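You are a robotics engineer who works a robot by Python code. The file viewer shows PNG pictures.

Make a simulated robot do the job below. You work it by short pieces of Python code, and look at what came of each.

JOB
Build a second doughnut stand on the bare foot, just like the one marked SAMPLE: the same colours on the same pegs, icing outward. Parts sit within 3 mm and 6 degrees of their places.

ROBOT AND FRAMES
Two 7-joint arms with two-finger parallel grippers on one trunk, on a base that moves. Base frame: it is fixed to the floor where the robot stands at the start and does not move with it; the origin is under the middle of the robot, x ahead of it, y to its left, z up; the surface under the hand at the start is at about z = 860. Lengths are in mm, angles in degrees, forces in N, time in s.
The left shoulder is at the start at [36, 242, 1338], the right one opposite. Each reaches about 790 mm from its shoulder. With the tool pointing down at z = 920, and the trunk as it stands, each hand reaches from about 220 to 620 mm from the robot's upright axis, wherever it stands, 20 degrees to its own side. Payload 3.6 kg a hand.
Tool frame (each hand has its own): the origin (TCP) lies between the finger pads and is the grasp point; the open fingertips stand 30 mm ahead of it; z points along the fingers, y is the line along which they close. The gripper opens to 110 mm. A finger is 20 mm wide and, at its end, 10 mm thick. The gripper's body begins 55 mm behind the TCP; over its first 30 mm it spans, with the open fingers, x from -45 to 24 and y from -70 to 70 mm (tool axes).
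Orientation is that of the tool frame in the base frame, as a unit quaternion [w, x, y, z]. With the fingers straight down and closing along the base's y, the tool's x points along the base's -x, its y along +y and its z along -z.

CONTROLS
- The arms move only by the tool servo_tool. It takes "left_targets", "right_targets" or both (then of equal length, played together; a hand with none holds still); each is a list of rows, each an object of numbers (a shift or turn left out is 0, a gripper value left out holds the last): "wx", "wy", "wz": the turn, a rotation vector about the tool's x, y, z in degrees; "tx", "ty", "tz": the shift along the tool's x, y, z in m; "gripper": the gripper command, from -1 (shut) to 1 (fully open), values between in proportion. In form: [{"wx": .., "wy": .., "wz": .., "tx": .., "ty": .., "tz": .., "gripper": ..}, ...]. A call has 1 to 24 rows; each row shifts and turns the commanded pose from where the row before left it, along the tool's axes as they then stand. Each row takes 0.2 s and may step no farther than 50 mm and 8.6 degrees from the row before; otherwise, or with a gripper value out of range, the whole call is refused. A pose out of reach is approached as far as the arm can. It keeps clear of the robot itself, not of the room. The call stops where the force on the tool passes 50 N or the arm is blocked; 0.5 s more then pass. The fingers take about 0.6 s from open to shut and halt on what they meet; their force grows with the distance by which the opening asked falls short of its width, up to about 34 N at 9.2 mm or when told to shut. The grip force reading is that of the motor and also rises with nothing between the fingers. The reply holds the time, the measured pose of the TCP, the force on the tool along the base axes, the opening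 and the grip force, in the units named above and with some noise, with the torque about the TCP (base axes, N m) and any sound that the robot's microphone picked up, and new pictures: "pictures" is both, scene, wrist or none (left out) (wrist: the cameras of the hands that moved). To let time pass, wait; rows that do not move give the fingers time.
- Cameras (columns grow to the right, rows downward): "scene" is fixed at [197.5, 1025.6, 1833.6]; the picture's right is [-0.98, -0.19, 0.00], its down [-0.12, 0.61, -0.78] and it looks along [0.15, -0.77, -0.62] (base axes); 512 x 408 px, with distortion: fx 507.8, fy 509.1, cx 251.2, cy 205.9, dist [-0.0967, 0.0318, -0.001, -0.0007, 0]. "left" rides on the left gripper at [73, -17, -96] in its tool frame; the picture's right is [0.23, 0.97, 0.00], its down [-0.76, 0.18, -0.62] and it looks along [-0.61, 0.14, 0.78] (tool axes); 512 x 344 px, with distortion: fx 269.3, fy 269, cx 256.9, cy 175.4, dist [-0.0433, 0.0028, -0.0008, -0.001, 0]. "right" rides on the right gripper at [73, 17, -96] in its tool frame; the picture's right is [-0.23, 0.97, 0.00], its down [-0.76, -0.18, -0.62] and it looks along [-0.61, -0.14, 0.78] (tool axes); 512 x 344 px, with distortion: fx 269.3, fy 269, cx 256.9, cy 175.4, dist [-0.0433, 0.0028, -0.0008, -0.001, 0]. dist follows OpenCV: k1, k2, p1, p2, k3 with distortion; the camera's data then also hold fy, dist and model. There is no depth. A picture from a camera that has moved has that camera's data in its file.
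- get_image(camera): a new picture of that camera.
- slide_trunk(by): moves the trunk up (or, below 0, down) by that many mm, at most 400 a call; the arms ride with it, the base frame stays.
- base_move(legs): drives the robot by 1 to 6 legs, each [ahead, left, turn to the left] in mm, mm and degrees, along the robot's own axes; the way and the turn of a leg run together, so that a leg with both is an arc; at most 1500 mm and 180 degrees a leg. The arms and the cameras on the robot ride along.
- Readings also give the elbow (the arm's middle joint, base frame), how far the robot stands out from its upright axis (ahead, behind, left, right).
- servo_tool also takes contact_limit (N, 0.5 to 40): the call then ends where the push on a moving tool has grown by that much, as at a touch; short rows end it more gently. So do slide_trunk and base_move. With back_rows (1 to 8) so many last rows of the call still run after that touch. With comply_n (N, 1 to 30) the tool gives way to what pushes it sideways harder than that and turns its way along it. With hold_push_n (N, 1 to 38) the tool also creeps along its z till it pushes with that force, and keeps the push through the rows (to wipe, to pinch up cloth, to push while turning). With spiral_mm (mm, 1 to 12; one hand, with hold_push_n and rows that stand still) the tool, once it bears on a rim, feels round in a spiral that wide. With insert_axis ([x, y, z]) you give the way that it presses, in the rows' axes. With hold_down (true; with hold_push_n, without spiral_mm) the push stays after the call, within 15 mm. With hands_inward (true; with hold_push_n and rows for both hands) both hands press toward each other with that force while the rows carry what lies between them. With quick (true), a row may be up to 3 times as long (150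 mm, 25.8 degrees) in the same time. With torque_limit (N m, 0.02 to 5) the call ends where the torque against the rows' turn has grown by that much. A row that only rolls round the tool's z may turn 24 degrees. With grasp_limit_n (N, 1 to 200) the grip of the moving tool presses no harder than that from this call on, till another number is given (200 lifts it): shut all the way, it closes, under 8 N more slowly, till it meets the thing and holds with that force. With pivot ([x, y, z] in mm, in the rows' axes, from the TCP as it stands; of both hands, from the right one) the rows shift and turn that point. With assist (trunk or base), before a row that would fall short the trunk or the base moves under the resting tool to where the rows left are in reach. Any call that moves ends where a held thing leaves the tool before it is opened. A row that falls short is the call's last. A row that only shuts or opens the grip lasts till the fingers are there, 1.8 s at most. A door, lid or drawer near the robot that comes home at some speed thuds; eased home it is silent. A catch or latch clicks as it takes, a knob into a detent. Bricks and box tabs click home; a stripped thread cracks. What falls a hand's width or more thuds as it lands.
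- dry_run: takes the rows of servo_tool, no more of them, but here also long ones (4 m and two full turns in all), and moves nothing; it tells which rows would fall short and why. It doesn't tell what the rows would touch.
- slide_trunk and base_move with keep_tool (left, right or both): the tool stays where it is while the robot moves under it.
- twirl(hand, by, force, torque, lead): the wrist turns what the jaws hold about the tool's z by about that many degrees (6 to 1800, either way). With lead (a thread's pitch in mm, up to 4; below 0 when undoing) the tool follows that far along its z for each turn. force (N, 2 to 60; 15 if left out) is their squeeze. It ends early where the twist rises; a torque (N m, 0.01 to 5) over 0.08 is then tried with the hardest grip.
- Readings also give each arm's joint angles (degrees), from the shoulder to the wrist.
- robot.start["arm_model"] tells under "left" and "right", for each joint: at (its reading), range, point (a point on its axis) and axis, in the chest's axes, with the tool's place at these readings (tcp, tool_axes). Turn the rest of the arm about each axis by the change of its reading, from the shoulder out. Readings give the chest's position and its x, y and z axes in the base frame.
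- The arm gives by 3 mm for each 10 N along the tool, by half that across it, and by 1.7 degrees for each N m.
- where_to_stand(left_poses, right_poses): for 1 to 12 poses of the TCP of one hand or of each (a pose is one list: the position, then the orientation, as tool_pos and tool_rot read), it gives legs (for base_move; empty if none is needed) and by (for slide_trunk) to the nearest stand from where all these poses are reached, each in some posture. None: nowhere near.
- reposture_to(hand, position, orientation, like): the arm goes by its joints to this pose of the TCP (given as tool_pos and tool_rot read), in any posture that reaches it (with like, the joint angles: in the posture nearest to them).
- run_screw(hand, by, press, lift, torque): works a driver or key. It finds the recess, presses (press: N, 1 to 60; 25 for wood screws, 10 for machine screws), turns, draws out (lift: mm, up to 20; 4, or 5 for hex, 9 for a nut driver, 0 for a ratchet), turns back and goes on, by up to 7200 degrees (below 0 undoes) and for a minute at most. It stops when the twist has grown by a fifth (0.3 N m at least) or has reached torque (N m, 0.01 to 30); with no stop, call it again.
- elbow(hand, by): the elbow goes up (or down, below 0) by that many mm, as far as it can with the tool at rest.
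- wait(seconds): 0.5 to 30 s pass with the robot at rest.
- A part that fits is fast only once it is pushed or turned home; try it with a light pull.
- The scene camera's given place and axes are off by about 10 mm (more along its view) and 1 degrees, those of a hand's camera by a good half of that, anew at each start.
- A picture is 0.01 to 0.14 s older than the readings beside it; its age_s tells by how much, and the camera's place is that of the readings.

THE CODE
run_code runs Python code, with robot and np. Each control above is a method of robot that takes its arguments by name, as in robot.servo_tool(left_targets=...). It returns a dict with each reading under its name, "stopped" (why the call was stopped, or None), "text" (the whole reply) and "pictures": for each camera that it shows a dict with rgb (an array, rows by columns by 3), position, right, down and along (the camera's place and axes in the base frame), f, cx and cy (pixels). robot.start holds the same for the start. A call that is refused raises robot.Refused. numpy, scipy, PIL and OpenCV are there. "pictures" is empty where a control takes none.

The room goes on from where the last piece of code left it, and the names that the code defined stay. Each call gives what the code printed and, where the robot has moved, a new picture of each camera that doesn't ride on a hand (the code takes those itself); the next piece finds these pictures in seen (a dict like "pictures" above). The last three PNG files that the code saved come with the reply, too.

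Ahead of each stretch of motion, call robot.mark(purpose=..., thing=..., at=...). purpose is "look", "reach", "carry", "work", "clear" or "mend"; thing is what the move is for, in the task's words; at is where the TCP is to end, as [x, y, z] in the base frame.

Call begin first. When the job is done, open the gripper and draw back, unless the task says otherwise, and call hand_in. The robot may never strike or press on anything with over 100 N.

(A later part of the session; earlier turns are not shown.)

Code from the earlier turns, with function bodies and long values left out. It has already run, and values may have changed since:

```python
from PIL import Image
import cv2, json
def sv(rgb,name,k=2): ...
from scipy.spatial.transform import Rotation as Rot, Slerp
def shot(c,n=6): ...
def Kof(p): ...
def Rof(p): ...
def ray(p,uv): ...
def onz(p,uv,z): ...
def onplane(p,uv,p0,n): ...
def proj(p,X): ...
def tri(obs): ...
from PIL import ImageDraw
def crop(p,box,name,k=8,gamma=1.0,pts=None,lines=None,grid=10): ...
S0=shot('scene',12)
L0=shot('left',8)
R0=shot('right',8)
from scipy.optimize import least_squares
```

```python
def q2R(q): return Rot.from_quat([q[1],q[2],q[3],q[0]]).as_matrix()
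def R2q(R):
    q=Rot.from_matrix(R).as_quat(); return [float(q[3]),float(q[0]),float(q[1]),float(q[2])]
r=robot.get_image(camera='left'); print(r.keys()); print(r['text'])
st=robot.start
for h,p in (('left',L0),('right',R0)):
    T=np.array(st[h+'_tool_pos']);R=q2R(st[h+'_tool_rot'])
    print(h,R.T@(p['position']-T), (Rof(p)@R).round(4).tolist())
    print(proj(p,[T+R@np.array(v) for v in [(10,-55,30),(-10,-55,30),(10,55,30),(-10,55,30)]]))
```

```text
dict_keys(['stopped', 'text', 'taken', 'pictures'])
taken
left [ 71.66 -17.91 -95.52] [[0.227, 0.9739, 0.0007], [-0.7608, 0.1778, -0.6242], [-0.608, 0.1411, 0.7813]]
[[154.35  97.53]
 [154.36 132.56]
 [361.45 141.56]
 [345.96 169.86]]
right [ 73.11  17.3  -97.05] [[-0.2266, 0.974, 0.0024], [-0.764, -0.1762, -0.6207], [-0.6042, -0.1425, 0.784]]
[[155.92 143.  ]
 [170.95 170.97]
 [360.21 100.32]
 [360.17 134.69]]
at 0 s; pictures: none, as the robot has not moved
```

```python
def mount(h):
    s=-1 if h=='left' else 1
    a=np.radians(13.1); t=np.radians(38.48)
    pos=np.array([73.0,17.0*s,-96.])
    right=np.array([-s*np.sin(a),np.cos(a),0]); rad=np.array([np.cos(a),s*np.sin(a),0])
    along=-rad*np.sin(t)+np.array([0,0,np.cos(t)]); down=np.cross(along,right)
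    return pos,np.array([right,down,along])
def toolof(p,h):
    pos,M=mount(h); R=Rof(p).T@M; return p['position']-R@pos,R
PICS={'S0':('scene',S0),'L0':('left',L0),'R0':('right',R0)}
for h in ('left','right'):
    pos,M=mount(h); p=dict(L0); p.update(position=pos,right=M[0],down=M[1],along=M[2]); PICS['T'+h]=(h,p)
CAL={c:np.zeros(6) for c in ('scene','left','right')}
def corr(p,c,x=None,e=None):
    x=CAL[c] if x is None else x
    if e is not None: x=x+e
    R=Rof(p); q=dict(p); q['position']=p['position']+R.T@x[:3]
    R2=Rot.from_rotvec(np.radians(x[3:])).as_matrix().T@R
    q['right'],q['down'],q['along']=R2; return q
OBS={
'peg1':dict(L0=(236.2,190.3),S0=(179.7,275.3),R0=(459.7,134.5)),
'peg2':dict(L0=(260.5,193.3),S0=(175.7,287),R0=(487.8,128.3)),
'peg3':dict(L0=(284.6,195.8),S0=(172,299)),
'peg4':dict(L0=(307.5,198.3),S0=(168.3,312.5)),
'peg5':dict(L0=(330.3,201),S0=(164,325.7)),
'matFR':dict(L0=(143.5,207),R0=(338,195.3)),
'matNL':dict(L0=(419.7,10),S0=(287,369.7)),
'matFL':dict(S0=(107,351),L0=(320.3,225.3)),
'rail1':dict(L0=(150.5,141.9),R0=(345.7,122.7),S0=(204.7,251.5)),
'rail2':dict(L0=(210.8,149.7),R0=(408.3,106.5),S0=(198.3,277)),
'sgNL':dict(L0=(163.5,164.8),S0=(194.0,252.3)),
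'sgFL':dict(L0=(162.2,188.2),R0=(365.7,165),S0=(174.5,249.3)),
'sgNR':dict(R0=(271,147),S0=(210.3,221.3)),
'sgFR':dict(R0=(275.3,171.5),S0=(192.7,218.7)),
'dY1':dict(L0=(170.8,97.8),R0=(372,64),S0=(235,259.6)),
'dP1':dict(L0=(254.2,110.3),R0=(464.3,38.7),S0=(228.5,292.7)),
'dP2':dict(L0=(258.3,21),S0=(274.3,292.7)),
'dY2':dict(L0=(359.7,48.5),S0=(265.8,335.2)),
'dV':dict(L0=(332.3,121.5),S0=(220.9,331)),
'bdBL':dict(L0=(304,213),S0=(128,334.2)),
'hold2b':dict(L0=(292.3,206.5),S0=(136.6,326.3)),
'hold1b':dict(L0=(193.3,195.7),S0=(157.3,268)),
}
ZP={'matFR':'mat','matNL':'mat','matFL':'mat','hold2b':'mat','hold1b':'mat'}
SIG={k:1.5 for k in ('dY1','dP1','dP2','dY2','dV')}
FOBS={'left':[((10,-55),(139.5,94.3)),((-10,-55),(141.2,130)),((10,55),(359.7,138.7)),((-10,55),(345.3,166.3))],
      'right':[((10,-55),(146,137.3)),((-10,-55),(160.7,163.5)),((10,55),(350,92.3)),((-10,55),(351,126.5))]}
def fproj(p,X):
    Xc=(np.atleast_2d(X)-p['position'])@np.array([p['right'],p['down'],p['along']]).T
    x=Xc[:,0]/Xc[:,2];y=Xc[:,1]/Xc[:,2];r2=x*x+y*y;k1,k2,p1,p2,k3=p['dist'];f=1+k1*r2+k2*r2*r2
    return np.c_[p['f']*(x*f+2*p1*x*y+p2*(r2+2*x*x))+p['cx'],p['fy']*(y*f+p1*(r2+2*y*y)+2*p2*x*y)+p['cy']]
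PT={};EXTRA=[];PE={}
def BA(verbose=True):
    global PT,CAL,PE,AUX
    names=list(OBS); cams=['scene','left','right']; hp=[k for k in PICS if PICS[k][0]!='scene' and k[0]!='T']
    x0=[CAL[c] for c in cams]+[np.array([861.,30.])]+[np.zeros(6) for k in hp]
    for n in names:
        if n not in PT:
            ob=[(corr(PICS[k][1],PICS[k][0]),uv) for k,uv in OBS[n].items()]
            PT[n]=tri(ob)[0] if len(ob)>1 else onz(*ob[0],890)
        x0.append(PT[n])
    x0=np.concatenate(x0); o=20+6*len(hp)
    def res(x,rep=False):
        cal={c:x[6*i:6*i+6] for i,c in enumerate(cams)}; zm,zt=x[18:20]
        pe={k:x[20+6*i:26+6*i] for i,k in enumerate(hp)}
        C={k:corr(p,c,cal[c],pe.get(k)) for k,(c,p) in PICS.items()}
        r=[cal['scene']/[8,8,14,.8,.8,.8],cal['left']/[4,4,7,.5,.5,.5],cal['right']/[4,4,7,.5,.5,.5],[(zm-ZM[0])/ZM[1],(zt-30)/1.0]]
        for k in hp: r.append(pe[k]/[.3,.3,.3,.06,.06,.06])
        for h in FOBS:
            for (a,b),uv in FOBS[h]:
                e=fproj(C['T'+h],np.array([a,b,zt]))[0]-uv; r.append(e/1.2)
                if rep: print(h,e,end=' ')
        pts={n:x[o+3*i:o+3*i+3] for i,n in enumerate(names)}
        for n,X in pts.items():
            es=[]
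            for k,uv in OBS[n].items():
                e=fproj(C[k],X)[0]-uv; r.append(e/SIG.get(n,.45)); es.append((k,e.round(1).tolist()))
            if ZP.get(n)=='mat': r.append([(X[2]-zm)/.5])
            if rep: print('\n',n,X.round(1),es,end='')
        for f in EXTRA: r.append(np.atleast_1d(f(pts,zm)))
        return np.concatenate(r)
    s=least_squares(res,x0,loss='soft_l1',f_scale=2)
    x=s.x; CAL={c:x[6*i:6*i+6] for i,c in enumerate(cams)}; AUX=x[18:20]
    PE={k:x[20+6*i:26+6*i] for i,k in enumerate(hp)}
    PT.update({n:x[o+3*i:o+3*i+3] for i,n in enumerate(names)})
    if verbose: res(x,True)
    cov=np.linalg.pinv(s.jac.T@s.jac); sd=np.sqrt(np.diag(cov))
    print('\n',CAL,AUX,'cost',s.cost,'\nsd',sd[:20],'pt sd',sd[o:o+3])
ZM=(861,3)
def C(k): return corr(PICS[k][1],PICS[k][0],None,PE.get(k))
BA()
```

```text
left [ 0.37 -0.91] left [0.23 0.78] left [ 0.41 -0.79] left [-1.11  1.65] right [-0.55 -0.87] right [0.77 1.36] right [ 0.04 -0.63] right [-0.14  0.32] 
 peg1 [529.1 190.  927. ] [('L0', [0.2, -0.0]), ('S0', [-0.1, -0.2]), ('R0', [-0.1, -0.0])]
 peg2 [527.3 230.  926.9] [('L0', [0.1, 0.1]), ('S0', [-0.0, -0.1]), ('R0', [-0.1, -0.1])]
 peg3 [524.  269.8 927.1] [('L0', [-0.1, 0.1]), ('S0', [0.1, 0.1])]
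 peg4 [521.6 309.5 925.9] [('L0', [0.1, -0.1]), ('S0', [-0.2, -0.2])]
 peg5 [518.9 349.2 926.6] [('L0', [0.0, -0.0]), ('S0', [-0.0, -0.0])]
 matFR [676.   18.4 861.9] [('L0', [0.0, 0.2]), ('R0', [-0.1, -0.2])]
 matNL [232.7 370.  861.9] [('L0', [-0.0, -0.0]), ('S0', [-0.0, 0.1])]
 matFL [650.  396.5 861.6] [('S0', [0.1, -0.3]), ('L0', [0.3, 0.2])]
 rail1 [506.4  37.2 868.9] [('L0', [-0.2, 0.1]), ('R0', [0.1, 0.1]), ('S0', [0.3, 0.4])]
 rail2 [498.9 136.8 870.1] [('L0', [-0.5, -0.1]), ('R0', [0.3, 0.1]), ('S0', [0.0, 0.4])]
 sgNL [529.8  65.7 892.5] [('L0', [0.2, -0.4]), ('S0', [-0.5, -0.7])]
 sgFL [585.   63.8 891.2] [('L0', [0.3, -0.2]), ('R0', [-0.1, 0.1]), ('S0', [-0.1, -0.4])]
 sgNR [523.1 -92.3 871.2] [('R0', [-0.0, 0.0]), ('S0', [0.0, 0.0])]
 sgFR [578.4 -95.2 870.7] [('R0', [0.0, -0.0]), ('S0', [-0.0, -0.0])]
 dY1 [412.2  71.8 886.8] [('L0', [-0.3, -0.1]), ('R0', [0.2, 0.2]), ('S0', [0.3, 0.5])]
 dP1 [403.8 191.6 889. ] [('L0', [0.0, -0.1]), ('R0', [0.0, 0.3]), ('S0', [0.4, 0.1])]
 dP2 [290.4 171.2 889.2] [('L0', [-0.1, 0.2]), ('S0', [0.5, 0.1])]
 dY2 [291.  304.2 888.5] [('L0', [-0.1, 0.2]), ('S0', [0.4, 0.1])]
 dV [396.4 310.5 887.4] [('L0', [-0.1, 0.2]), ('S0', [0.3, 0.1])]
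 bdBL [616.6 345.2 865.7] [('L0', [-0.1, 0.2]), ('S0', [0.2, 0.2])]
 hold2b [606.4 316.6 862. ] [('L0', [-0.2, -0.0]), ('S0', [-0.0, 0.3])]
 hold1b [620.4 116.3 861.9] [('L0', [-0.1, -0.0]), ('S0', [-0.0, 0.1])]
 {'scene': array([  2.82,  -2.75, -12.09,   0.59,   0.28,   0.21]), 'left': array([ 1.84,  0.54,  8.74, -0.26,  0.13,  0.6 ]), 'right': array([ 5.06,  3.1 ,  0.07, -0.33,  0.08,  0.23])} [861.85  30.18] cost 14.810084943803986 
sd [6.23 5.37 8.65 0.24 0.28 0.28 0.77 0.92 1.04 0.24 0.25 0.22 0.85 1.04 1.11 0.31 0.27 0.19 2.53 0.96] pt sd [2.53 1.59 2.4 ]
at 0 s; pictures: none, as the robot has not moved
```

```python
s0,l0,r0=C('S0'),C('L0'),C('R0')
a=np.radians(3.9); ux=np.array([np.cos(a),np.sin(a),0]); uy=np.array([-np.sin(a),np.cos(a),0])
print('board bottom',onz(l0,(166.5,199),862),onz(l0,(304,213),862),onz(s0,(128,334.2),862),onz(s0,(121,333.7),862),onz(r0,(364,178.5),862))
p0=onz(s0,(128,334.2),863)
for n,uv in dict(TL=(111.3,265.3),TR=(147.3,186.3),h_ul=(128.3,253),h_ur=(139.3,227.2),h_ll=(128.3,291.7),h_lm=(138.9,265.7),h_lr=(148.6,240.5)).items(): 
    X=onplane(s0,uv,p0,ux); print(n,X,(X-p0)@uy)
for n,uv in dict(TLb=(103,264.7),TRb=(139.7,186.3)).items(): print(n,onplane(s0,uv,p0+16*ux,ux))
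for n,uv in dict(tenL_bot=(125.3,230),tenL_top=(123.8,223.3),tenR_top=(131,207)).items(): print(n,onplane(s0,uv,p0+4*ux,ux))
print('foot')
for n,uv in dict(c1=(191,78),c2=(103,99)).items(): print(n,onz(r0,uv,860))
for n,uv in dict(c1=(167.5,200),c2=(240,208)).items(): print(n,onz(s0,uv,860))
for z in (895,900):
  for n,uv in dict(t1=(185,88.5),t2=(91,110.5),s1=(157,103.5),s2=(143,107),s1b=(213,223),s2b=(203.5,224),e=(236.5,219)).items(): print('R',n,onz(r0,uv,z))
  for n,uv in dict(t1=(166.5,188.5),t1b=(238,196.5),t2=(181,163.5),s=(175,180),sb=(176,177.5),s_=(238,187),sb_=(239,184.5)).items(): print('S',n,onz(s0,uv,z))
print('sample')
for n,uv in dict(st1=(174.5,149),st2=(208.5,161.3),b1=(199,156),b1b=(194.5,154.3),b2=(242.5,122.5)).items(): print(n,onz(s0,uv,898))
b1=onz(s0,(199,156),898);b2=onz(s0,(242.5,122.5),898);u=(b2-b1)/np.linalg.norm(b2-b1)
for b,uv in ((b1,(182.5,101)),(b2,(229,70))):
    t=onplane(s0,uv,b,u); print(t,np.linalg.norm(t-b),np.degrees(np.arccos((t-b)[2]/np.linalg.norm(t-b))))
print(np.linalg.norm(b2-b1),u)
for n,uv in dict(shelfcorner=(88,130),shelfcorner_b=(90,140),shelf_far=(190,0),low=(107,183),low_b=(108.5,192)).items():
    o,d=ray(s0,uv); print(n,[ (o+d*(x-o[0])/d[0]).round(0).tolist() for x in (450,500,550,600,650)])
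print('wall corner',onz(s0,(179.5,92),860),onz(s0,(160,128),860),onz(s0,(90,270),860), 'front',onz(s0,(293,375.5),860),onz(s0,(307,100),860))
crop(S0,(0,0,200,260),'a.png',4.5,0.7)
```

```text
board bottom [641.34  64.61 862.  ] [619.57 347.07 862.  ] [618.77 342.19 862.  ] [635.88 344.06 862.  ] [642.64  70.77 862.  ]
TL [ 618.43  341.53 1092.19] -1.3688778014542224
TR [ 637.58   60.67 1094.02] -282.87391058428517
h_ul [ 624.81  247.99 1039.75] -95.12005767812383
h_ur [ 630.98  157.37 1040.82] -185.95505132376232
h_ll [621.86 291.26 955.99] -51.74980116715619
h_lm [627.86 203.19 954.54] -140.0284933961592
h_lr [634.07 112.09 956.78] -231.3366299633129
TLb [ 634.1   346.92 1096.26]
TRb [ 652.84   72.04 1100.14]
tenL_bot [ 630.    230.63 1094.09]
tenL_top [ 629.95  231.37 1114.5 ]
tenR_top [ 633.76  175.46 1117.06]
foot
c1 [ 381.22 -186.28  860.  ]
c2 [ 378.83 -336.15  860.  ]
c1 [ 687.18 -183.45  860.  ]
c2 [ 451.28 -184.94  860.  ]
R t1 [ 383.56 -189.11  895.  ]
R t2 [ 381.12 -340.56  895.  ]
R s1 [ 394.92 -237.98  895.  ]
R s2 [ 395.02 -260.79  895.  ]
R s1b [ 663.11 -243.9   895.  ]
R s2b [ 661.59 -264.22  895.  ]
R e [ 662.41 -193.07  895.  ]
S t1 [ 691.18 -197.11  895.  ]
S t1b [ 459.49 -196.72  895.  ]
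S t2 [ 687.04 -343.77  895.  ]
S s [ 678.37 -246.84  895.  ]
S sb [ 679.33 -261.02  895.  ]
S s_ [ 469.49 -245.73  895.  ]
S sb_ [ 469.06 -259.61  895.  ]
R t1 [ 382.03 -187.36  900.  ]
R t2 [ 379.62 -336.77  900.  ]
R s1 [ 393.23 -235.56  900.  ]
R s2 [ 393.33 -258.07  900.  ]
R s1b [ 657.81 -241.4   900.  ]
R s2b [ 656.31 -261.46  900.  ]
R e [ 657.12 -191.26  900.  ]
S t1 [ 688.55 -190.63  900.  ]
S t1b [ 458.08 -190.24  900.  ]
S t2 [ 684.44 -336.51  900.  ]
S s [ 675.81 -240.1   900.  ]
S sb [ 676.77 -254.2   900.  ]
S s_ [ 468.03 -238.99  900.  ]
S sb_ [ 467.6 -252.8  900. ]
sample
st1 [ 734.91 -424.78  898.  ]
st2 [ 597.05 -369.13  898.  ]
b1 [ 637.6  -395.73  898.  ]
b1b [ 655.87 -403.55  898.  ]
b2 [ 535.55 -655.52  898.  ]
[ 686.3  -414.86 1092.89] 201.7876966237969 15.027628986525794
[ 587.66 -675.99 1097.91] 207.59891242627526 15.644915577398725
279.11425472869286 [-0.37 -0.93  0.  ]
shelfcorner [[450.0, 599.0, 1576.0], [500.0, 514.0, 1523.0], [550.0, 430.0, 1471.0], [600.0, 346.0, 1419.0], [650.0, 261.0, 1367.0]]
shelfcorner_b [[450.0, 599.0, 1563.0], [500.0, 515.0, 1509.0], [550.0, 430.0, 1454.0], [600.0, 346.0, 1400.0], [650.0, 262.0, 1345.0]]
shelf_far [[450.0, 196.0, 1598.0], [500.0, 33.0, 1550.0], [550.0, -130.0, 1503.0], [600.0, -292.0, 1455.0], [650.0, -455.0, 1407.0]]
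low [[450.0, 582.0, 1495.0], [500.0, 495.0, 1427.0], [550.0, 407.0, 1359.0], [600.0, 319.0, 1291.0], [650.0, 232.0, 1223.0]]
low_b [[450.0, 583.0, 1482.0], [500.0, 496.0, 1412.0], [550.0, 408.0, 1341.0], [600.0, 321.0, 1271.0], [650.0, 233.0, 1200.0]]
wall corner [ 877.82 -946.94  860.  ] [ 859.55 -623.29  860.  ] [800.59 156.14 860.  ] front [217.76 381.11 860.  ] [ 314.98 -969.58  860.  ]
at 0 s; pictures: a.png
```

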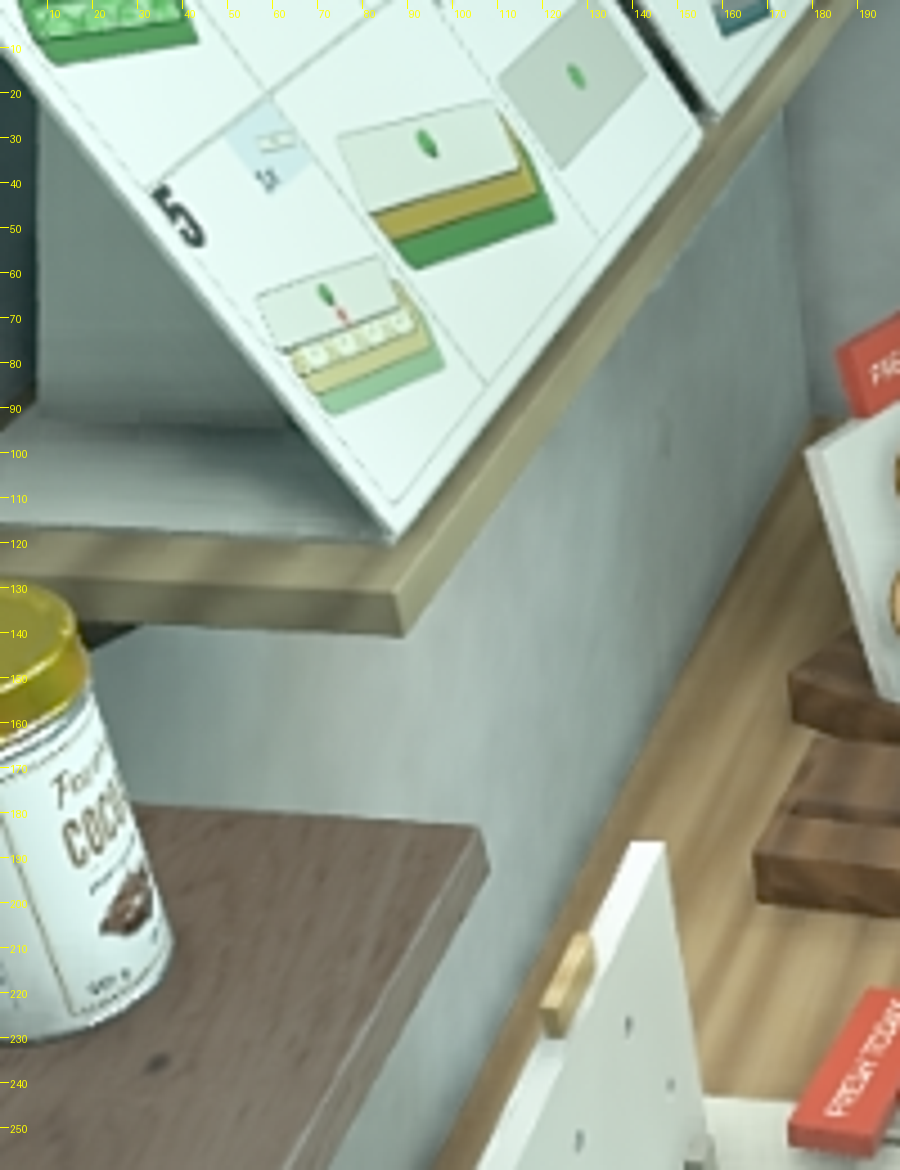

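```python
th=np.linspace(0,2*np.pi,60)
lines=[fproj(s0,np.c_[r*np.cos(th),r*np.sin(th),z+0*th]) for r,z in ((275,100),(200,400),(100,750))]
lines.append(fproj(s0,np.array([[0,0,z] for z in range(0,1400,100)],float)))
lines.append(fproj(s0,np.array([[218+(381-y)*0.072,y,0] for y in range(-900,400,100)],float)))
crop(S0,(260,130,512,408),'a.png',4,0.6,lines=lines,pts=fproj(s0,np.array([[0,0,z] for z in range(0,1400,100)],float)))
AM=robot.start['arm_model']
def FK(h,q,full=False):
    m=AM[h]; R=np.eye(3); t=np.zeros(3); pts=[];axs=[]
    for i in range(7):
        p=np.array(m['point'][i]); a=np.array(m['axis'][i]); a=a/np.linalg.norm(a)
        pts.append(R@p+t); axs.append(R@a)
        Ri=cv2.Rodrigues(a*np.radians(q[i]-m['at'][i]))[0]
        t=R@(p-Ri@p)+t; R=R@Ri
    T=R@np.array(m['tcp'])+t; Rt=R@np.array(m['tool_axes']).T
    return (T,Rt,np.array(pts),np.array(axs)) if full else (T,Rt)
Rc=np.array(st['chest axes']).T; pc=np.array(st['chest position'])
for h in ('left','right'):
    T,R,pts,axs=FK(h,st[h+'_joint angles'],True); print(Rc@T+pc,(pts@Rc.T+pc)); 
    T,R,pts,axs=FK(h,np.zeros(7),True); print(T,R,pts,axs)
def pose(p,R): return [float(v) for v in p]+R2q(R)
def frame(z,x):
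    z=np.array(z,float);z/=np.linalg.norm(z);x=np.array(x,float);x=x-z*(x@z);x/=np.linalg.norm(x);return np.c_[x,np.cross(z,x),z]
c15,s15=np.cos(np.radians(15)),np.sin(np.radians(15))
nB=np.array([0,c15,s15]);upB=np.array([0,-s15,c15])
r=robot.where_to_stand(left_poses=[pose([637,204,1085],frame([0,0,-1],[0,-1,0])),pose([535,-298,1090],frame(-upB,[-1,0,0])),pose([625,-210,975],frame(-nB,[0,0,1])),pose([519,349,925],frame([0,0,-1],[0,-1,0]))])
print(r['text'])
```

```text
[ 304.11  168.98 1163.33] [[  36.59  173.8  1337.99]
 [  36.59  241.8  1338.08]
 [  98.73  311.87 1338.83]
 [ 265.54  455.78 1342.46]
 [ 297.75  364.84 1346.86]
 [ 304.38  169.13 1353.31]
 [ 304.25  169.14 1298.36]]
[  19.9   241.67 -789.85] [[-1. -0.  0.]
 [-0.  1.  0.]
 [-0. -0. -1.]] [[  19.4   173.6     0.2 ]
 [  19.49  241.6     0.2 ]
 [  19.44  241.66  -93.45]
 [  48.75  241.69 -311.84]
 [  19.63  241.67 -403.93]
 [  19.69  241.68 -599.86]
 [  19.79  241.68 -654.81]] [[ 0.   -1.   -0.  ]
 [ 1.   -0.    0.  ]
 [-0.   -0.    1.  ]
 [ 0.   -1.   -0.  ]
 [-0.   -0.    1.  ]
 [-0.   -0.87  0.5 ]
 [-0.   -0.    1.  ]]
[ 339.04  -79.61 1169.36] [[  36.59 -173.5  1338.02]
 [  36.59 -241.6  1338.03]
 [ 117.38 -286.93 1351.38]
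 [ 320.19 -367.4  1381.95]
 [ 345.91 -274.43 1376.98]
 [ 339.14  -79.44 1359.35]
 [ 339.09  -79.49 1304.3 ]]
[  19.76 -241.63 -789.78] [[-1. -0.  0.]
 [-0.  1.  0.]
 [-0.  0. -1.]] [[  19.4  -173.7     0.2 ]
 [  19.41 -241.8     0.19]
 [  19.46 -241.73  -93.41]
 [  48.73 -241.67 -311.78]
 [  19.61 -241.71 -403.87]
 [  19.69 -241.63 -599.78]
 [  19.71 -241.64 -654.84]] [[ 0.   -1.   -0.  ]
 [-1.    0.   -0.  ]
 [ 0.    0.   -1.  ]
 [ 0.   -1.   -0.  ]
 [ 0.    0.   -1.  ]
 [ 0.   -0.87 -0.5 ]
 [ 0.    0.   -1.  ]]
legs: [[0.0, 0.0, -60.0]]
by: -200.0
at 0 s; pictures: scene, a.png
```

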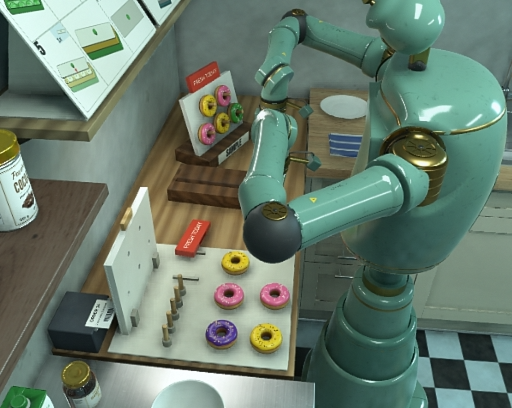

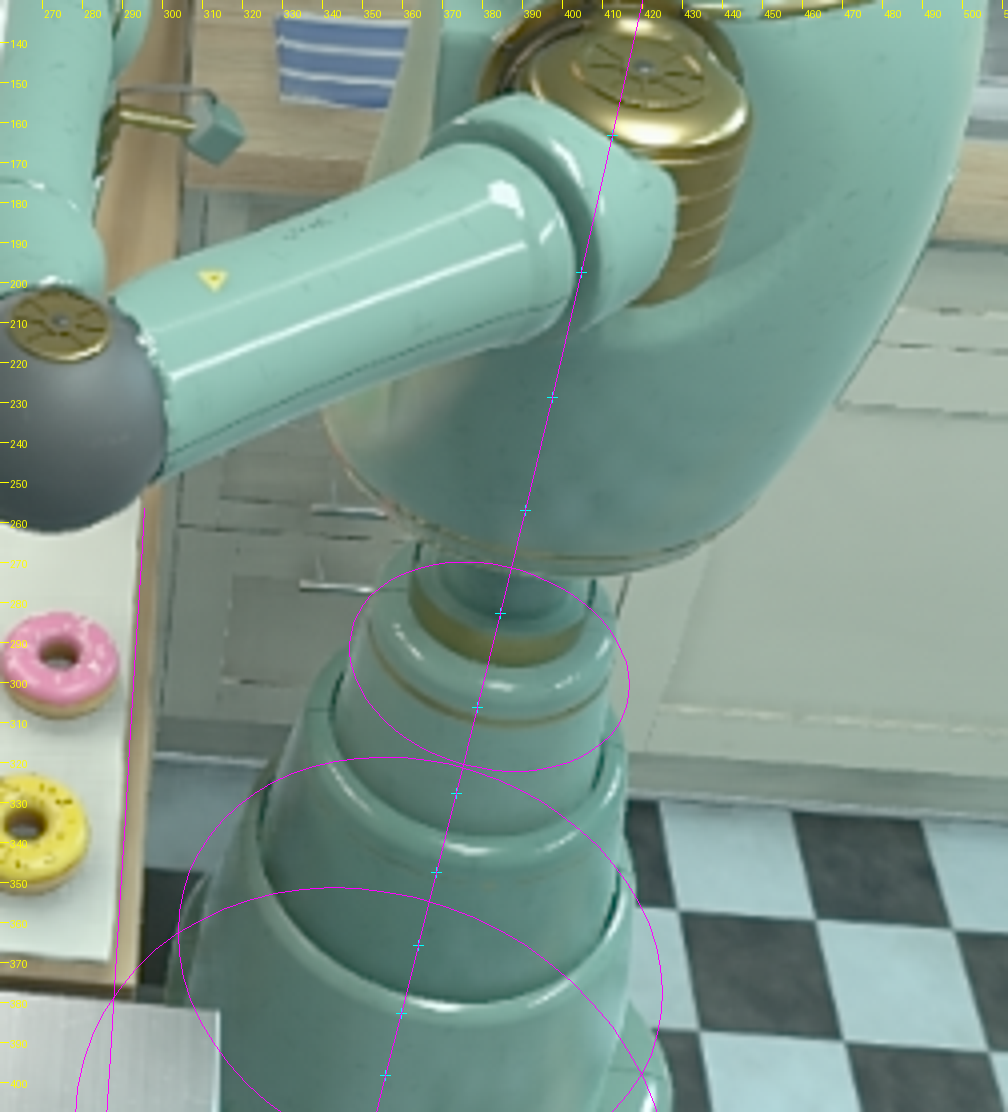

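```python
def IK(h,T,R,q0,it=60,qref=None):
    q=np.array(q0,float); rg=np.array(AM[h]['range'])
    for i in range(it):
        t,r,pts,axs=FK(h,q,True)
        e=np.r_[(T-t)/200,Rot.from_matrix(R@r.T).as_rotvec()]
        J=np.r_[np.cross(axs,t-pts).T/200,axs.T]
        Jp=J.T@np.linalg.inv(J@J.T+1e-3*np.eye(6)); dq=Jp@e
        mid=rg.mean(1);hw=(rg[:,1]-rg[:,0])/2; u=(q-mid)/hw
        g=-0.15*u**5
        if qref is not None: g=g+0.1*np.radians(np.array(qref)-q)*np.array([1,1,1,0,0,0,0])
        if i<it-8: dq+=(np.eye(7)-Jp@J)@g
        dq*=min(1,0.3/np.abs(dq).max()); q=np.clip(q+np.degrees(dq),rg[:,0],rg[:,1])
    t,r,pts,axs=FK(h,q,True)
    return q,np.linalg.norm(T-t),np.degrees(Rot.from_matrix(R@r.T).magnitude()),pts
def Rz(d): return Rot.from_euler('z',d,degrees=True).as_matrix()
def Rax(a,d): a=np.array(a,float); return Rot.from_rotvec(a/np.linalg.norm(a)*np.radians(d)).as_matrix()
def sim(h,stand,poses,q0,n=5,show=True):
    x,y,th,dz=stand; Rb=Rz(th)@Rc; pb=Rz(th)@pc+[x,y,dz]
    q=np.array(q0,float); T0,R0_=FK(h,q); out=[]
    for nm,T,R in poses:
        T1=Rb.T@(np.array(T)-pb);R1=Rb.T@R; sl=Slerp([0,1],Rot.from_matrix([R0_,R1]))
        for s in np.linspace(0,1,n+1)[1:]:
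            q,ep,er,pts=IK(h,T0+(T1-T0)*s,sl(s).as_matrix(),q,it=20)
        T0,R0_=T1,R1
        if show: print(f'{nm:8s}',q.round(0),'err',round(ep,1),round(er,1),'reach',round(np.linalg.norm(pts[5]-pts[1])),'elbow',(Rb@pts[3]+pb).round(0),'chest',pts[3].round(0))
    return q
def boardposes(t):
    zp=-np.array([0,0,1.])*np.cos(np.radians(t))+uy*np.sin(np.radians(t))
    zf=-upB*np.cos(np.radians(t))+np.array([1.,0,0])*np.sin(np.radians(t))
    return [('bpick',[637,204,1082],frame(zp,-uy)),('blift',[637,204,1140],frame(zp,-uy)),('babove',[535,-310,1130],frame(zf,[-1,0,0])),('bplace',[535,-297,1087],frame(zf,[-1,0,0]))]
Rdown=frame([0,0,-1],-uy);Rins=frame(-nB,[0,0,1])
pegposes=[('peg1',[529,190,935],Rdown),('h_ll',[625,-205,976],Rins),('peg5',[519,349,935],Rdown),('h_ur',[490,-225,1058],Rins),('dY2',[291,304,895],Rdown),('d_ul',[580,-240,1050],Rins),('dP2',[290,171,895],Rdown),('d_ll',[625,-218,968],Rins),('dG',[340,-85,895],Rdown),('d_lr',[445,-218,968],Rins)]
for stand in [(0,-150,-30,-120),(0,-250,-20,-120),(0,-120,-45,-120)]:
    print(stand); sim('left',stand,boardposes(20)+pegposes,st['left_joint angles'])
```

```text
(0, -150, -30, -120)
bpick    [ 117.   78. -112.   79. -150.  130. -106.] err 0.0 0.0 reach 500 elbow [ 378.  257. 1245.] chest [105. 542.  32.]
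blift    [ 137.   74. -128.   76. -149.  137. -113.] err 0.0 0.0 reach 509 elbow [ 377.  251. 1279.] chest [106. 536.  66.]
babove   [ 120.   10. -119.   74. -114.  110. -132.] err 0.0 0.0 reach 516 elbow [ 412.  -76. 1349.] chest [297. 270. 144.]
bplace   [ 117.   13. -120.   79. -115.  105. -126.] err 0.0 0.0 reach 500 elbow [ 425.  -66. 1331.] chest [303. 285. 126.]
peg1     [  80.   99.  -97.  104. -117.   84.  -75.] err 0.0 0.0 reach 415 elbow [ 290.  323. 1219.] chest [ -3. 554.   0.]
h_ll     [  55.   55.  -66.   74.  -38.   48. -106.] err 0.0 0.0 reach 514 elbow [ 417.  164. 1102.] chest [ 192.  480. -108.]
peg5     [  43.  108.  -78.   83.  -87.   67. -103.] err 0.0 0.0 reach 488 elbow [ 272.  326. 1273.] chest [-22. 548.  54.]
h_ur     [ 56.  69. -68. 117. -56.  19. -64.] err 0.0 0.0 reach 365 elbow [ 393.  229. 1146.] chest [137. 524. -66.]
dY2      [  19.  126. -100.  126. -100.    9.  -56.] err 0.0 0.0 reach 325 elbow [ 245.  299. 1371.] chest [-36. 511. 151.]
d_ul     [ 47.  55. -48.  93. -67.  43. -72.] err 0.0 0.0 reach 454 elbow [ 406.  175. 1091.] chest [ 178.  484. -119.]
dP2      [  29.  119.  -93.  144. -147.   42.  -16.] err 18.2 2.3 reach 242 elbow [ 246.  318. 1330.] chest [-44. 528. 110.]
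d_ll     [ 44.  48. -47.  72. -59.  53. -98.] err 0.0 0.0 reach 519 elbow [ 403.  146. 1062.] chest [ 191.  458. -148.]
dG       [  70.   61.  -98.  140. -149.   97.   -4.] err 0.0 0.0 reach 262 elbow [ 421.  186. 1146.] chest [182. 501. -64.]
d_lr     [ 27.  64. -52. 117. -62.  16. -72.] err 0.0 0.0 reach 363 elbow [ 358.  234. 1081.] chest [ 107.  511. -133.]
(0, -250, -20, -120)
bpick    [ 113.   64. -116.   57. -136.  115. -114.] err 0.0 0.0 reach 554 elbow [ 353.  166. 1262.] chest [170. 512.  51.]
blift    [ 124.   61. -124.   54. -135.  121. -120.] err 0.0 0.0 reach 562 elbow [ 354.  156. 1293.] chest [173. 502.  83.]
babove   [ 122.   14. -117.   84. -115.  106. -133.] err 0.0 0.0 reach 484 elbow [ 394.  -83. 1358.] chest [289. 292. 153.]
bplace   [ 119.   16. -119.   89. -116.  101. -127.] err 0.0 0.0 reach 470 elbow [ 403.  -73. 1340.] chest [295. 304. 135.]
peg1     [  83.   89.  -97.   86. -114.   87.  -94.] err 0.0 0.0 reach 479 elbow [ 257.  245. 1208.] chest [ 56. 553.  -8.]
h_ll     [  57.   48.  -64.   62.  -48.   67. -113.] err 0.0 0.0 reach 543 elbow [ 372.  100. 1095.] chest [ 218.  456. -113.]
peg5     [  59.   87.  -76.   53. -105.   88. -128.] err 0.0 0.0 reach 564 elbow [ 260.  243. 1200.] chest [ 60. 552. -16.]
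h_ur     [ 56.  69. -67. 111. -44.  36. -86.] err 0.0 0.0 reach 389 elbow [ 322.  191. 1147.] chest [138. 524. -66.]
dY2      [  33.  121.  -95.  107.  -76.   33. -103.] err 0.0 0.0 reach 404 elbow [ 148.  255. 1332.] chest [-56. 525. 111.]
d_ul     [ 52.  53. -51.  86. -61.  56. -87.] err 0.0 0.0 reach 478 elbow [ 356.  127. 1097.] chest [ 194.  476. -113.]
dP2      [  20.  120.  -79.  132. -117.   32.  -48.] err 0.0 0.0 reach 300 elbow [ 183.  244. 1344.] chest [-20. 527. 124.]
d_ll     [  48.   41.  -43.   61.  -69.   73. -108.] err 0.0 0.0 reach 546 elbow [ 361.   78. 1057.] chest [ 217.  431. -152.]
dG       [  59.   71.  -86.  139. -148.   96.  -25.] err 0.0 0.0 reach 264 elbow [ 316.  196. 1148.] chest [130. 527. -65.]
d_lr     [ 30.  66. -54. 112. -45.  32. -98.] err 0.0 0.0 reach 384 elbow [ 289.  196. 1096.] chest [ 107.  518. -118.]
(0, -120, -45, -120)
bpick    [  42.  109.  -49.   91. -129.  115.  -92.] err 0.0 0.0 reach 461 elbow [ 383.  265. 1294.] chest [-22. 543.  75.]
blift    [ 14. 127. -38.  89. -99.  97. -90.] err 0.0 0.0 reach 470 elbow [ 373.  218. 1391.] chest [ -1. 503. 173.]
babove   [ -56.  147.   57.   87. -117.  113. -124.] err 37.8 6.1 reach 475 elbow [ 474.  -41. 1348.] chest [256. 391. 142.]
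bplace   [ -59.  147.   55.   92. -117.  107. -118.] err 23.6 3.9 reach 460 elbow [ 479.  -45. 1335.] chest [263. 391. 129.]
peg1     [ 32. 121. -79. 113. -87.  47. -66.] err 0.0 0.0 reach 382 elbow [ 352.  269. 1340.] chest [-49. 523. 119.]
h_ll     [  50.   77.  -74.   88.   -5.   38. -125.] err 0.0 0.0 reach 472 elbow [ 463.  179. 1156.] chest [101. 539. -58.]
peg5     [  35.  123.  -99.   90.  -54.   44. -113.] err 0.0 0.0 reach 466 elbow [ 336.  279. 1338.] chest [-67. 519. 116.]
h_ur     [  71.   90.  -91.  127.   18.    7. -128.] err 0.0 0.0 reach 320 elbow [ 437.  226. 1206.] chest [ 48. 553. -11.]
dY2      [  33.  132. -130.  126.  -52.   -3. -104.] err 0.0 0.0 reach 323 elbow [ 292.  280. 1373.] chest [-101.  489.  150.]
d_ul     [  56.   81.  -72.  106.  -17.   22. -100.] err 0.0 0.0 reach 409 elbow [ 459.  193. 1181.] chest [ 87. 546. -34.]
dP2      [-29. 120. -79. 144. -27. -44. -82.] err 40.3 5.1 reach 242 elbow [ 451.  173. 1328.] chest [ 89. 525. 114.]
d_ll     [  56.   74.  -82.   87.   -1.   37. -128.] err 0.0 0.0 reach 477 elbow [ 469.  167. 1155.] chest [115. 534. -58.]
dG       [  61.   74.  -95.  144. -154.   95.    8.] err 23.0 3.7 reach 242 elbow [ 471.  164. 1156.] chest [118. 534. -57.]
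d_lr     [  -9.   76.  -25.  126. -137.   -5.   16.] err 0.0 0.0 reach 325 elbow [ 415.  231. 1128.] chest [ 32. 542. -89.]
at 0 s; pictures: none, as the robot has not moved
```

```python
for uv in [(300,319),(420,330),(510,335),(300,309),(420,319)]: print(uv,onz(s0,uv,0),onz(s0,uv,100))
for uv in [(306,168),(350,170),(495,165),(511,166),(490,189)]: print(uv,onz(s0,uv,760),onz(s0,uv,860),onz(s0,uv,900))
for uv in [(314,382),(314,407),(150,365)]: print(uv,onz(s0,uv,860),onz(s0,uv,900))
for uv in [(0,48),(20,35),(110,0),(15,20),(75,0)]: print('R',uv,onz(r0,uv,860),onplane(r0,uv,[0,-420,0],np.array([0,1,0])))
for z in (100,150,200,250,300): print(z,onz(s0,(301,372),z),onz(s0,(427,400),z),onz(s0,(308,385),z),onz(s0,(417,400),z))
crop(S0,(280,280,450,408),'a.png',7,0.55)
crop(R0,(0,0,140,80),'b.png',8,0.6)
```

```text
(300, 319) [ 243.17 -492.6     0.  ] [ 240.46 -409.85  100.  ]
(420, 330) [-303.54 -521.14    0.  ] [-276.58 -436.85  100.  ]
(510, 335) [-714.29 -557.42    0.  ] [-665.05 -471.16  100.  ]
(300, 309) [ 249.63 -552.08    0.  ] [ 246.57 -466.1   100.  ]
(420, 319) [-307.97 -586.46    0.  ] [-280.78 -498.62  100.  ]
(306, 168) [ 277.49 -595.74  760.  ] [ 269.72 -445.42  860.  ] [ 266.61 -385.29  900.  ]
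(350, 170) [ 110.4  -613.04  760.  ] [ 118.05 -461.12  860.  ] [ 121.11 -400.36  900.  ]
(495, 165) [-459.56 -757.05  760.  ] [-399.3  -591.84  860.  ] [-375.19 -525.75  900.  ]
(511, 166) [-523.23 -762.15  760.  ] [-457.09 -596.47  860.  ] [-430.63 -530.2   900.  ]
(490, 189) [-408.09 -584.61  760.  ] [-352.58 -435.32  860.  ] [-330.37 -375.6   900.  ]
(314, 382) [170.22 389.6  860.  ] [171.16 415.76 900.  ]
(314, 407) [164.74 450.05 860.  ] [165.9  473.75 900.  ]
(150, 365) [539.34 413.23 860.  ] [525.26 438.43 900.  ]
R (0, 48) [ 271.24 -441.14  860.  ] [ 271.12 -420.    882.48]
R (20, 35) [ 264.57 -398.86  860.  ] [ 264.29 -420.    834.72]
R (110, 0) [ 260.   -251.04  860.  ] [ 252.02 -420.    502.95]
R (15, 20) [ 246.71 -391.79  860.  ] [ 244.81 -420.    825.55]
R (75, 0) [ 248.15 -295.88  860.  ] [ 237.2  -420.    647.23]
100 [ 207.33 -143.9   100.  ] [-281.31  -99.18  100.  ] [174.16 -90.15 100.  ] [-243.13  -93.22  100.  ]
150 [ 206.92 -110.16  150.  ] [-267.69  -66.72  150.  ] [174.71 -57.94 150.  ] [-230.61  -60.93  150.  ]
200 [206.52 -76.41 200.  ] [-254.08  -34.26  200.  ] [175.26 -25.74 200.  ] [-218.1   -28.64  200.  ]
250 [206.12 -42.67 250.  ] [-240.47   -1.8   250.  ] [175.81   6.47 250.  ] [-205.58    3.65  250.  ]
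300 [205.72  -8.92 300.  ] [-226.86   30.67  300.  ] [176.36  38.67 300.  ] [-193.06   35.94  300.  ]
at 0 s; pictures: a.png, b.png
```

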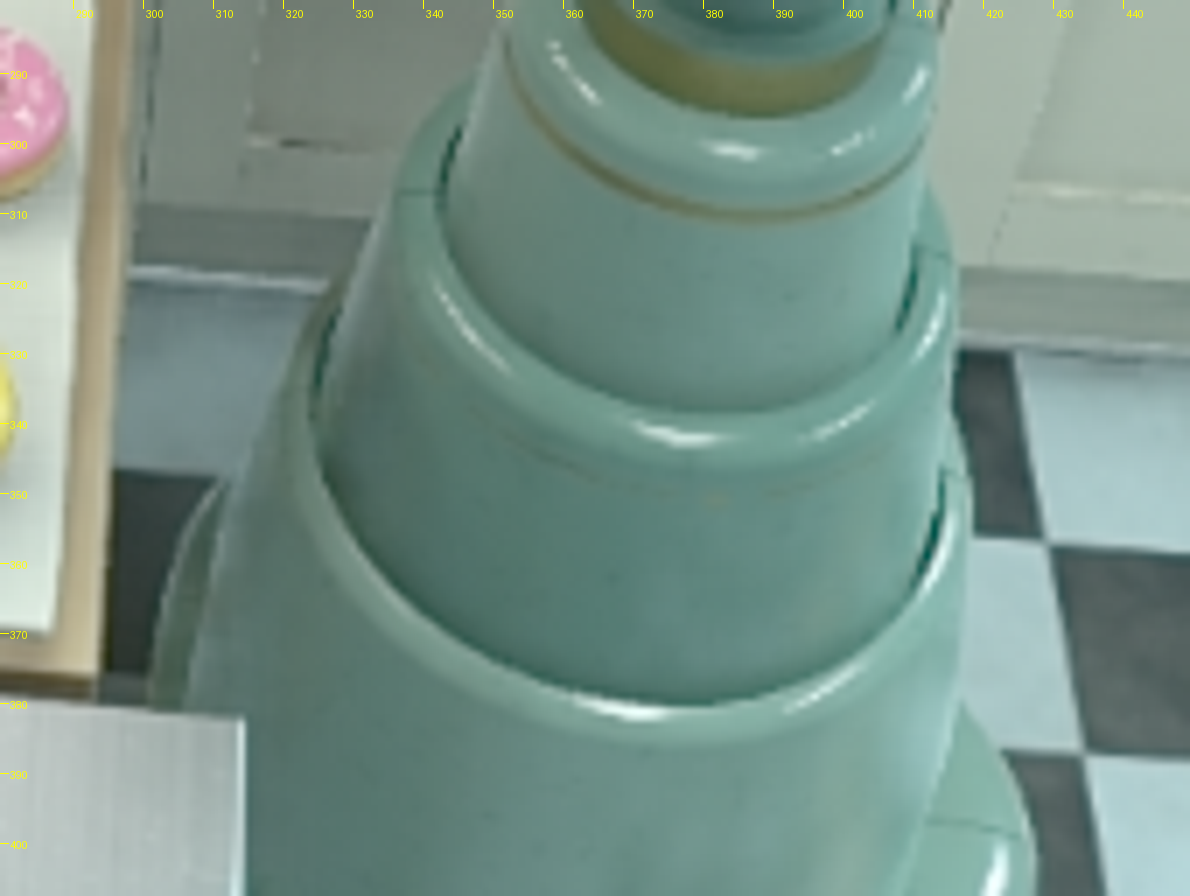

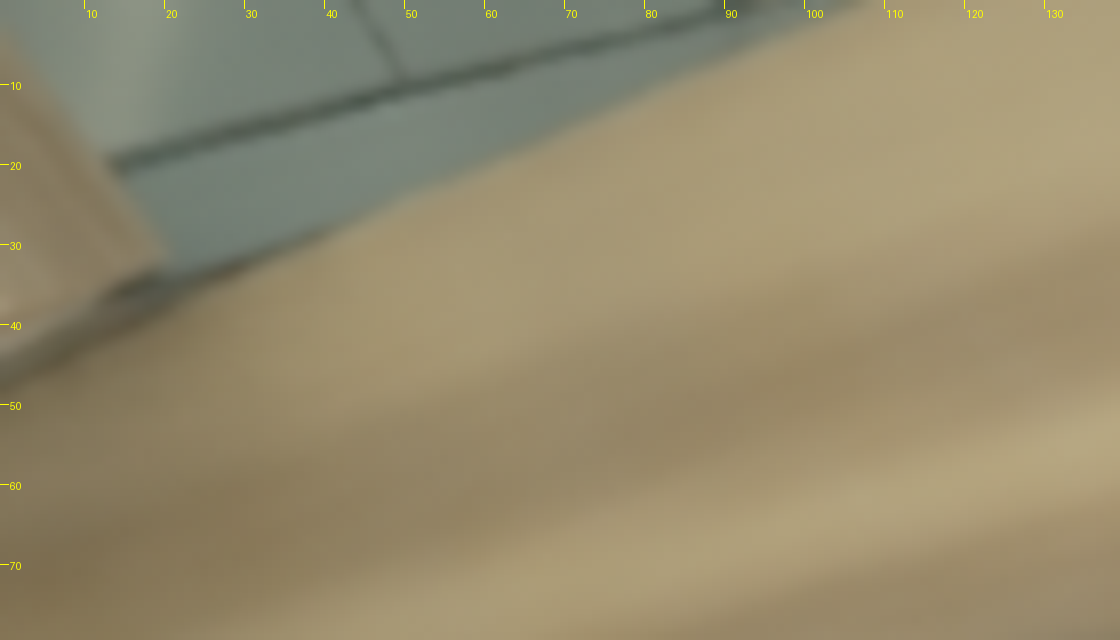

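```python
A=[toolof(robot.get_image(camera='left')['pictures']['left'],'left') for i in range(12)]
print(np.array([a[0] for a in A])); print(np.array([np.degrees(Rot.from_matrix(a[1]@A[0][1].T).as_rotvec()) for a in A]))
_=sim('left',(3,-110,-26,-70),boardposes(25)+pegposes,st['left_joint angles'])
```

```text
[[ 305.48  169.01 1162.91]
 [ 305.48  169.01 1162.91]
 [ 305.48  169.01 1162.91]
 [ 305.48  169.01 1162.91]
 [ 305.48  169.01 1162.91]
 [ 305.48  169.01 1162.91]
 [ 305.48  169.01 1162.91]
 [ 305.48  169.01 1162.91]
 [ 305.48  169.01 1162.91]
 [ 305.48  169.01 1162.91]
 [ 305.48  169.01 1162.91]
 [ 305.48  169.01 1162.91]]
[[0. 0. 0.]
 [0. 0. 0.]
 [0. 0. 0.]
 [0. 0. 0.]
 [0. 0. 0.]
 [0. 0. 0.]
 [0. 0. 0.]
 [0. 0. 0.]
 [0. 0. 0.]
 [0. 0. 0.]
 [0. 0. 0.]
 [0. 0. 0.]]
bpick    [ 110.   65. -119.   78. -139.  118.  -89.] err 0.0 0.0 reach 502 elbow [ 397.  270. 1302.] chest [169. 514.  41.]
blift    [ 122.   64. -126.   78. -139.  125.  -95.] err 0.0 0.0 reach 504 elbow [ 392.  268. 1333.] chest [164. 510.  72.]
babove   [ 112.   -3. -119.   62. -118.  104. -130.] err 0.0 0.0 reach 545 elbow [ 390.  -79. 1357.] chest [312. 197. 102.]
bplace   [ 108.   -1. -120.   66. -120.  100. -124.] err 0.0 0.0 reach 534 elbow [ 402.  -70. 1337.] chest [320. 211.  83.]
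peg1     [  75.   86.  -98.  102. -119.   77.  -64.] err 0.0 0.0 reach 424 elbow [ 321.  348. 1249.] chest [ 68. 551. -17.]
h_ll     [  52.   36.  -59.   58.  -52.   54. -108.] err 0.0 0.0 reach 552 elbow [ 403.  147. 1104.] chest [ 237.  406. -153.]
peg5     [ 43.  97. -76.  86. -99.  66. -91.] err 0.0 0.0 reach 479 elbow [ 277.  374. 1282.] chest [ 16. 555.  14.]
h_ur     [ 49.  52. -63. 107. -73.  23. -57.] err 0.0 0.0 reach 406 elbow [ 389.  229. 1132.] chest [ 187.  473. -128.]
dY2      [  31.  114. -101.  128. -135.   27.  -31.] err 0.0 0.0 reach 318 elbow [ 224.  381. 1356.] chest [-38. 538.  86.]
d_ul     [ 47.  39. -48.  82. -75.  46. -77.] err 0.0 0.0 reach 492 elbow [ 395.  166. 1099.] chest [ 222.  420. -160.]
dP2      [  23.   99.  -83.  143. -158.   58.  -11.] err 0.0 0.0 reach 248 elbow [ 275.  374. 1290.] chest [ 14. 554.  22.]
d_ll     [  48.   31.  -48.   55.  -65.   58. -106.] err 0.0 0.0 reach 559 elbow [ 394.  127. 1086.] chest [ 239.  384. -172.]
dG       [  73.   45. -108.  127. -147.   88.    3.] err 0.0 0.0 reach 322 elbow [ 431.  173. 1179.] chest [247. 442. -78.]
d_lr     [  71.   51. -111.  105. -111.  -19.    4.] err 0.0 0.0 reach 413 elbow [ 419.  205. 1177.] chest [223. 466. -81.]
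at 0 s; pictures: none, as the robot has not moved
```

```python
robot.mark(purpose='reach',thing='board of the stand',at=[637,204,1078])
r=robot.base_move(legs=[[28,-110,-27]])
print(r['text'])
L1=shot('left',6);R1=shot('right',6)
print(toolof(L1,'left'),toolof(R1,'right'))
if not r['stopped']:
    r=robot.slide_trunk(by=-70); print(r['text'])
    L2=shot('left',6);R2=shot('right',6);S2=shot('scene',10)
    print(toolof(L2,'left'),toolof(R2,'right'))
    sv(L1['rgb'],'a.png',2.5);sv(L2['rgb'],'b.png',2.5);sv(R2['rgb'],'c.png',2.5)
```

```text
time_s: 2.1
left_tool_pos: [349.7, -100.6, 1162.8]
left_tool_rot: [0.0, 0.229, 0.973, 0.0]
left_wrist_force: [0.3, -0.2, 0.0]
left_ft_torque: [0.05, -0.02, 0.01]
left_gripper_width: 109.8
left_finger_force: 0.2
left_joint angles: [93.4, 48.4, -87.2, 136.3, -123.7, 112.1, -128.5]
left_elbow: [441.3, 174.7, 1344.0]
right_tool_pos: [269.4, -338.3, 1168.9]
right_tool_rot: [-0.001, 0.23, 0.973, 0.0]
right_wrist_force: [0.9, -0.6, 0.3]
right_ft_torque: [0.0, -0.02, -0.03]
right_gripper_width: 109.8
right_finger_force: 0.1
right_joint angles: [102.0, 28.9, -95.6, 121.7, -115.3, 102.4, -119.8]
right_elbow: [124.2, -585.2, 1379.7]
trunk travel left (down, up): [-452.0, 311.0]
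robot x, y, heading: [1.8, -112.5, -26.3]
stands out: [399.0, 316.0, 518.0, 428.0]
chest position: [16.7, -121.8, 1339.8]
chest axes: [[0.893, -0.4477, -0.0463], [0.4482, 0.8939, 0.0008], [0.0411, -0.0215, 0.9989]]
(array([ 350.49,  -99.78, 1164.94]), array([[-0.9 ,  0.44, -0.  ],
       [ 0.44,  0.9 ,  0.  ],
       [ 0.  , -0.  , -1.  ]])) (array([ 270.76, -337.48, 1168.5 ]), array([[-0.89,  0.45,  0.  ],
       [ 0.45,  0.89,  0.  ],
       [-0.  ,  0.  , -1.  ]]))
time_s: 3.5
left_tool_pos: [348.7, -99.4, 1094.7]
left_tool_rot: [-0.001, 0.228, 0.974, -0.001]
left_wrist_force: [-1.2, 0.8, 0.5]
left_ft_torque: [0.01, -0.02, 0.0]
left_gripper_width: 109.8
left_finger_force: 0.1
left_joint angles: [101.8, 48.8, -93.6, 139.2, -119.2, 106.0, -123.2]
left_elbow: [452.0, 171.7, 1293.4]
right_tool_pos: [267.5, -335.3, 1099.3]
right_tool_rot: [0.0, 0.23, 0.973, 0.0]
right_wrist_force: [0.0, 0.8, -0.3]
right_ft_torque: [0.0, 0.01, -0.03]
right_gripper_width: 109.8
right_finger_force: 0.1
right_joint angles: [110.7, 28.2, -101.9, 124.4, -108.9, 94.2, -114.5]
right_elbow: [131.5, -588.3, 1341.1]
trunk travel left (down, up): [-382.0, 381.0]
robot x, y, heading: [1.9, -112.3, -26.3]
stands out: [404.0, 316.0, 521.0, 428.0]
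chest position: [26.8, -127.6, 1269.3]
chest axes: [[0.8911, -0.4462, -0.0828], [0.4477, 0.8942, 0.0001], [0.074, -0.0371, 0.9966]]
(array([ 349.55,  -97.4 , 1093.61]), array([[-0.9 ,  0.44, -0.  ],
       [ 0.44,  0.9 , -0.  ],
       [-0.  , -0.  , -1.  ]])) (array([ 267.83, -337.75, 1099.36]), array([[-0.89,  0.45,  0.  ],
       [ 0.45,  0.89, -0.  ],
       [-0.  , -0.  , -1.  ]]))
at 4 s; pictures: scene, a.png, b.png, c.png
```

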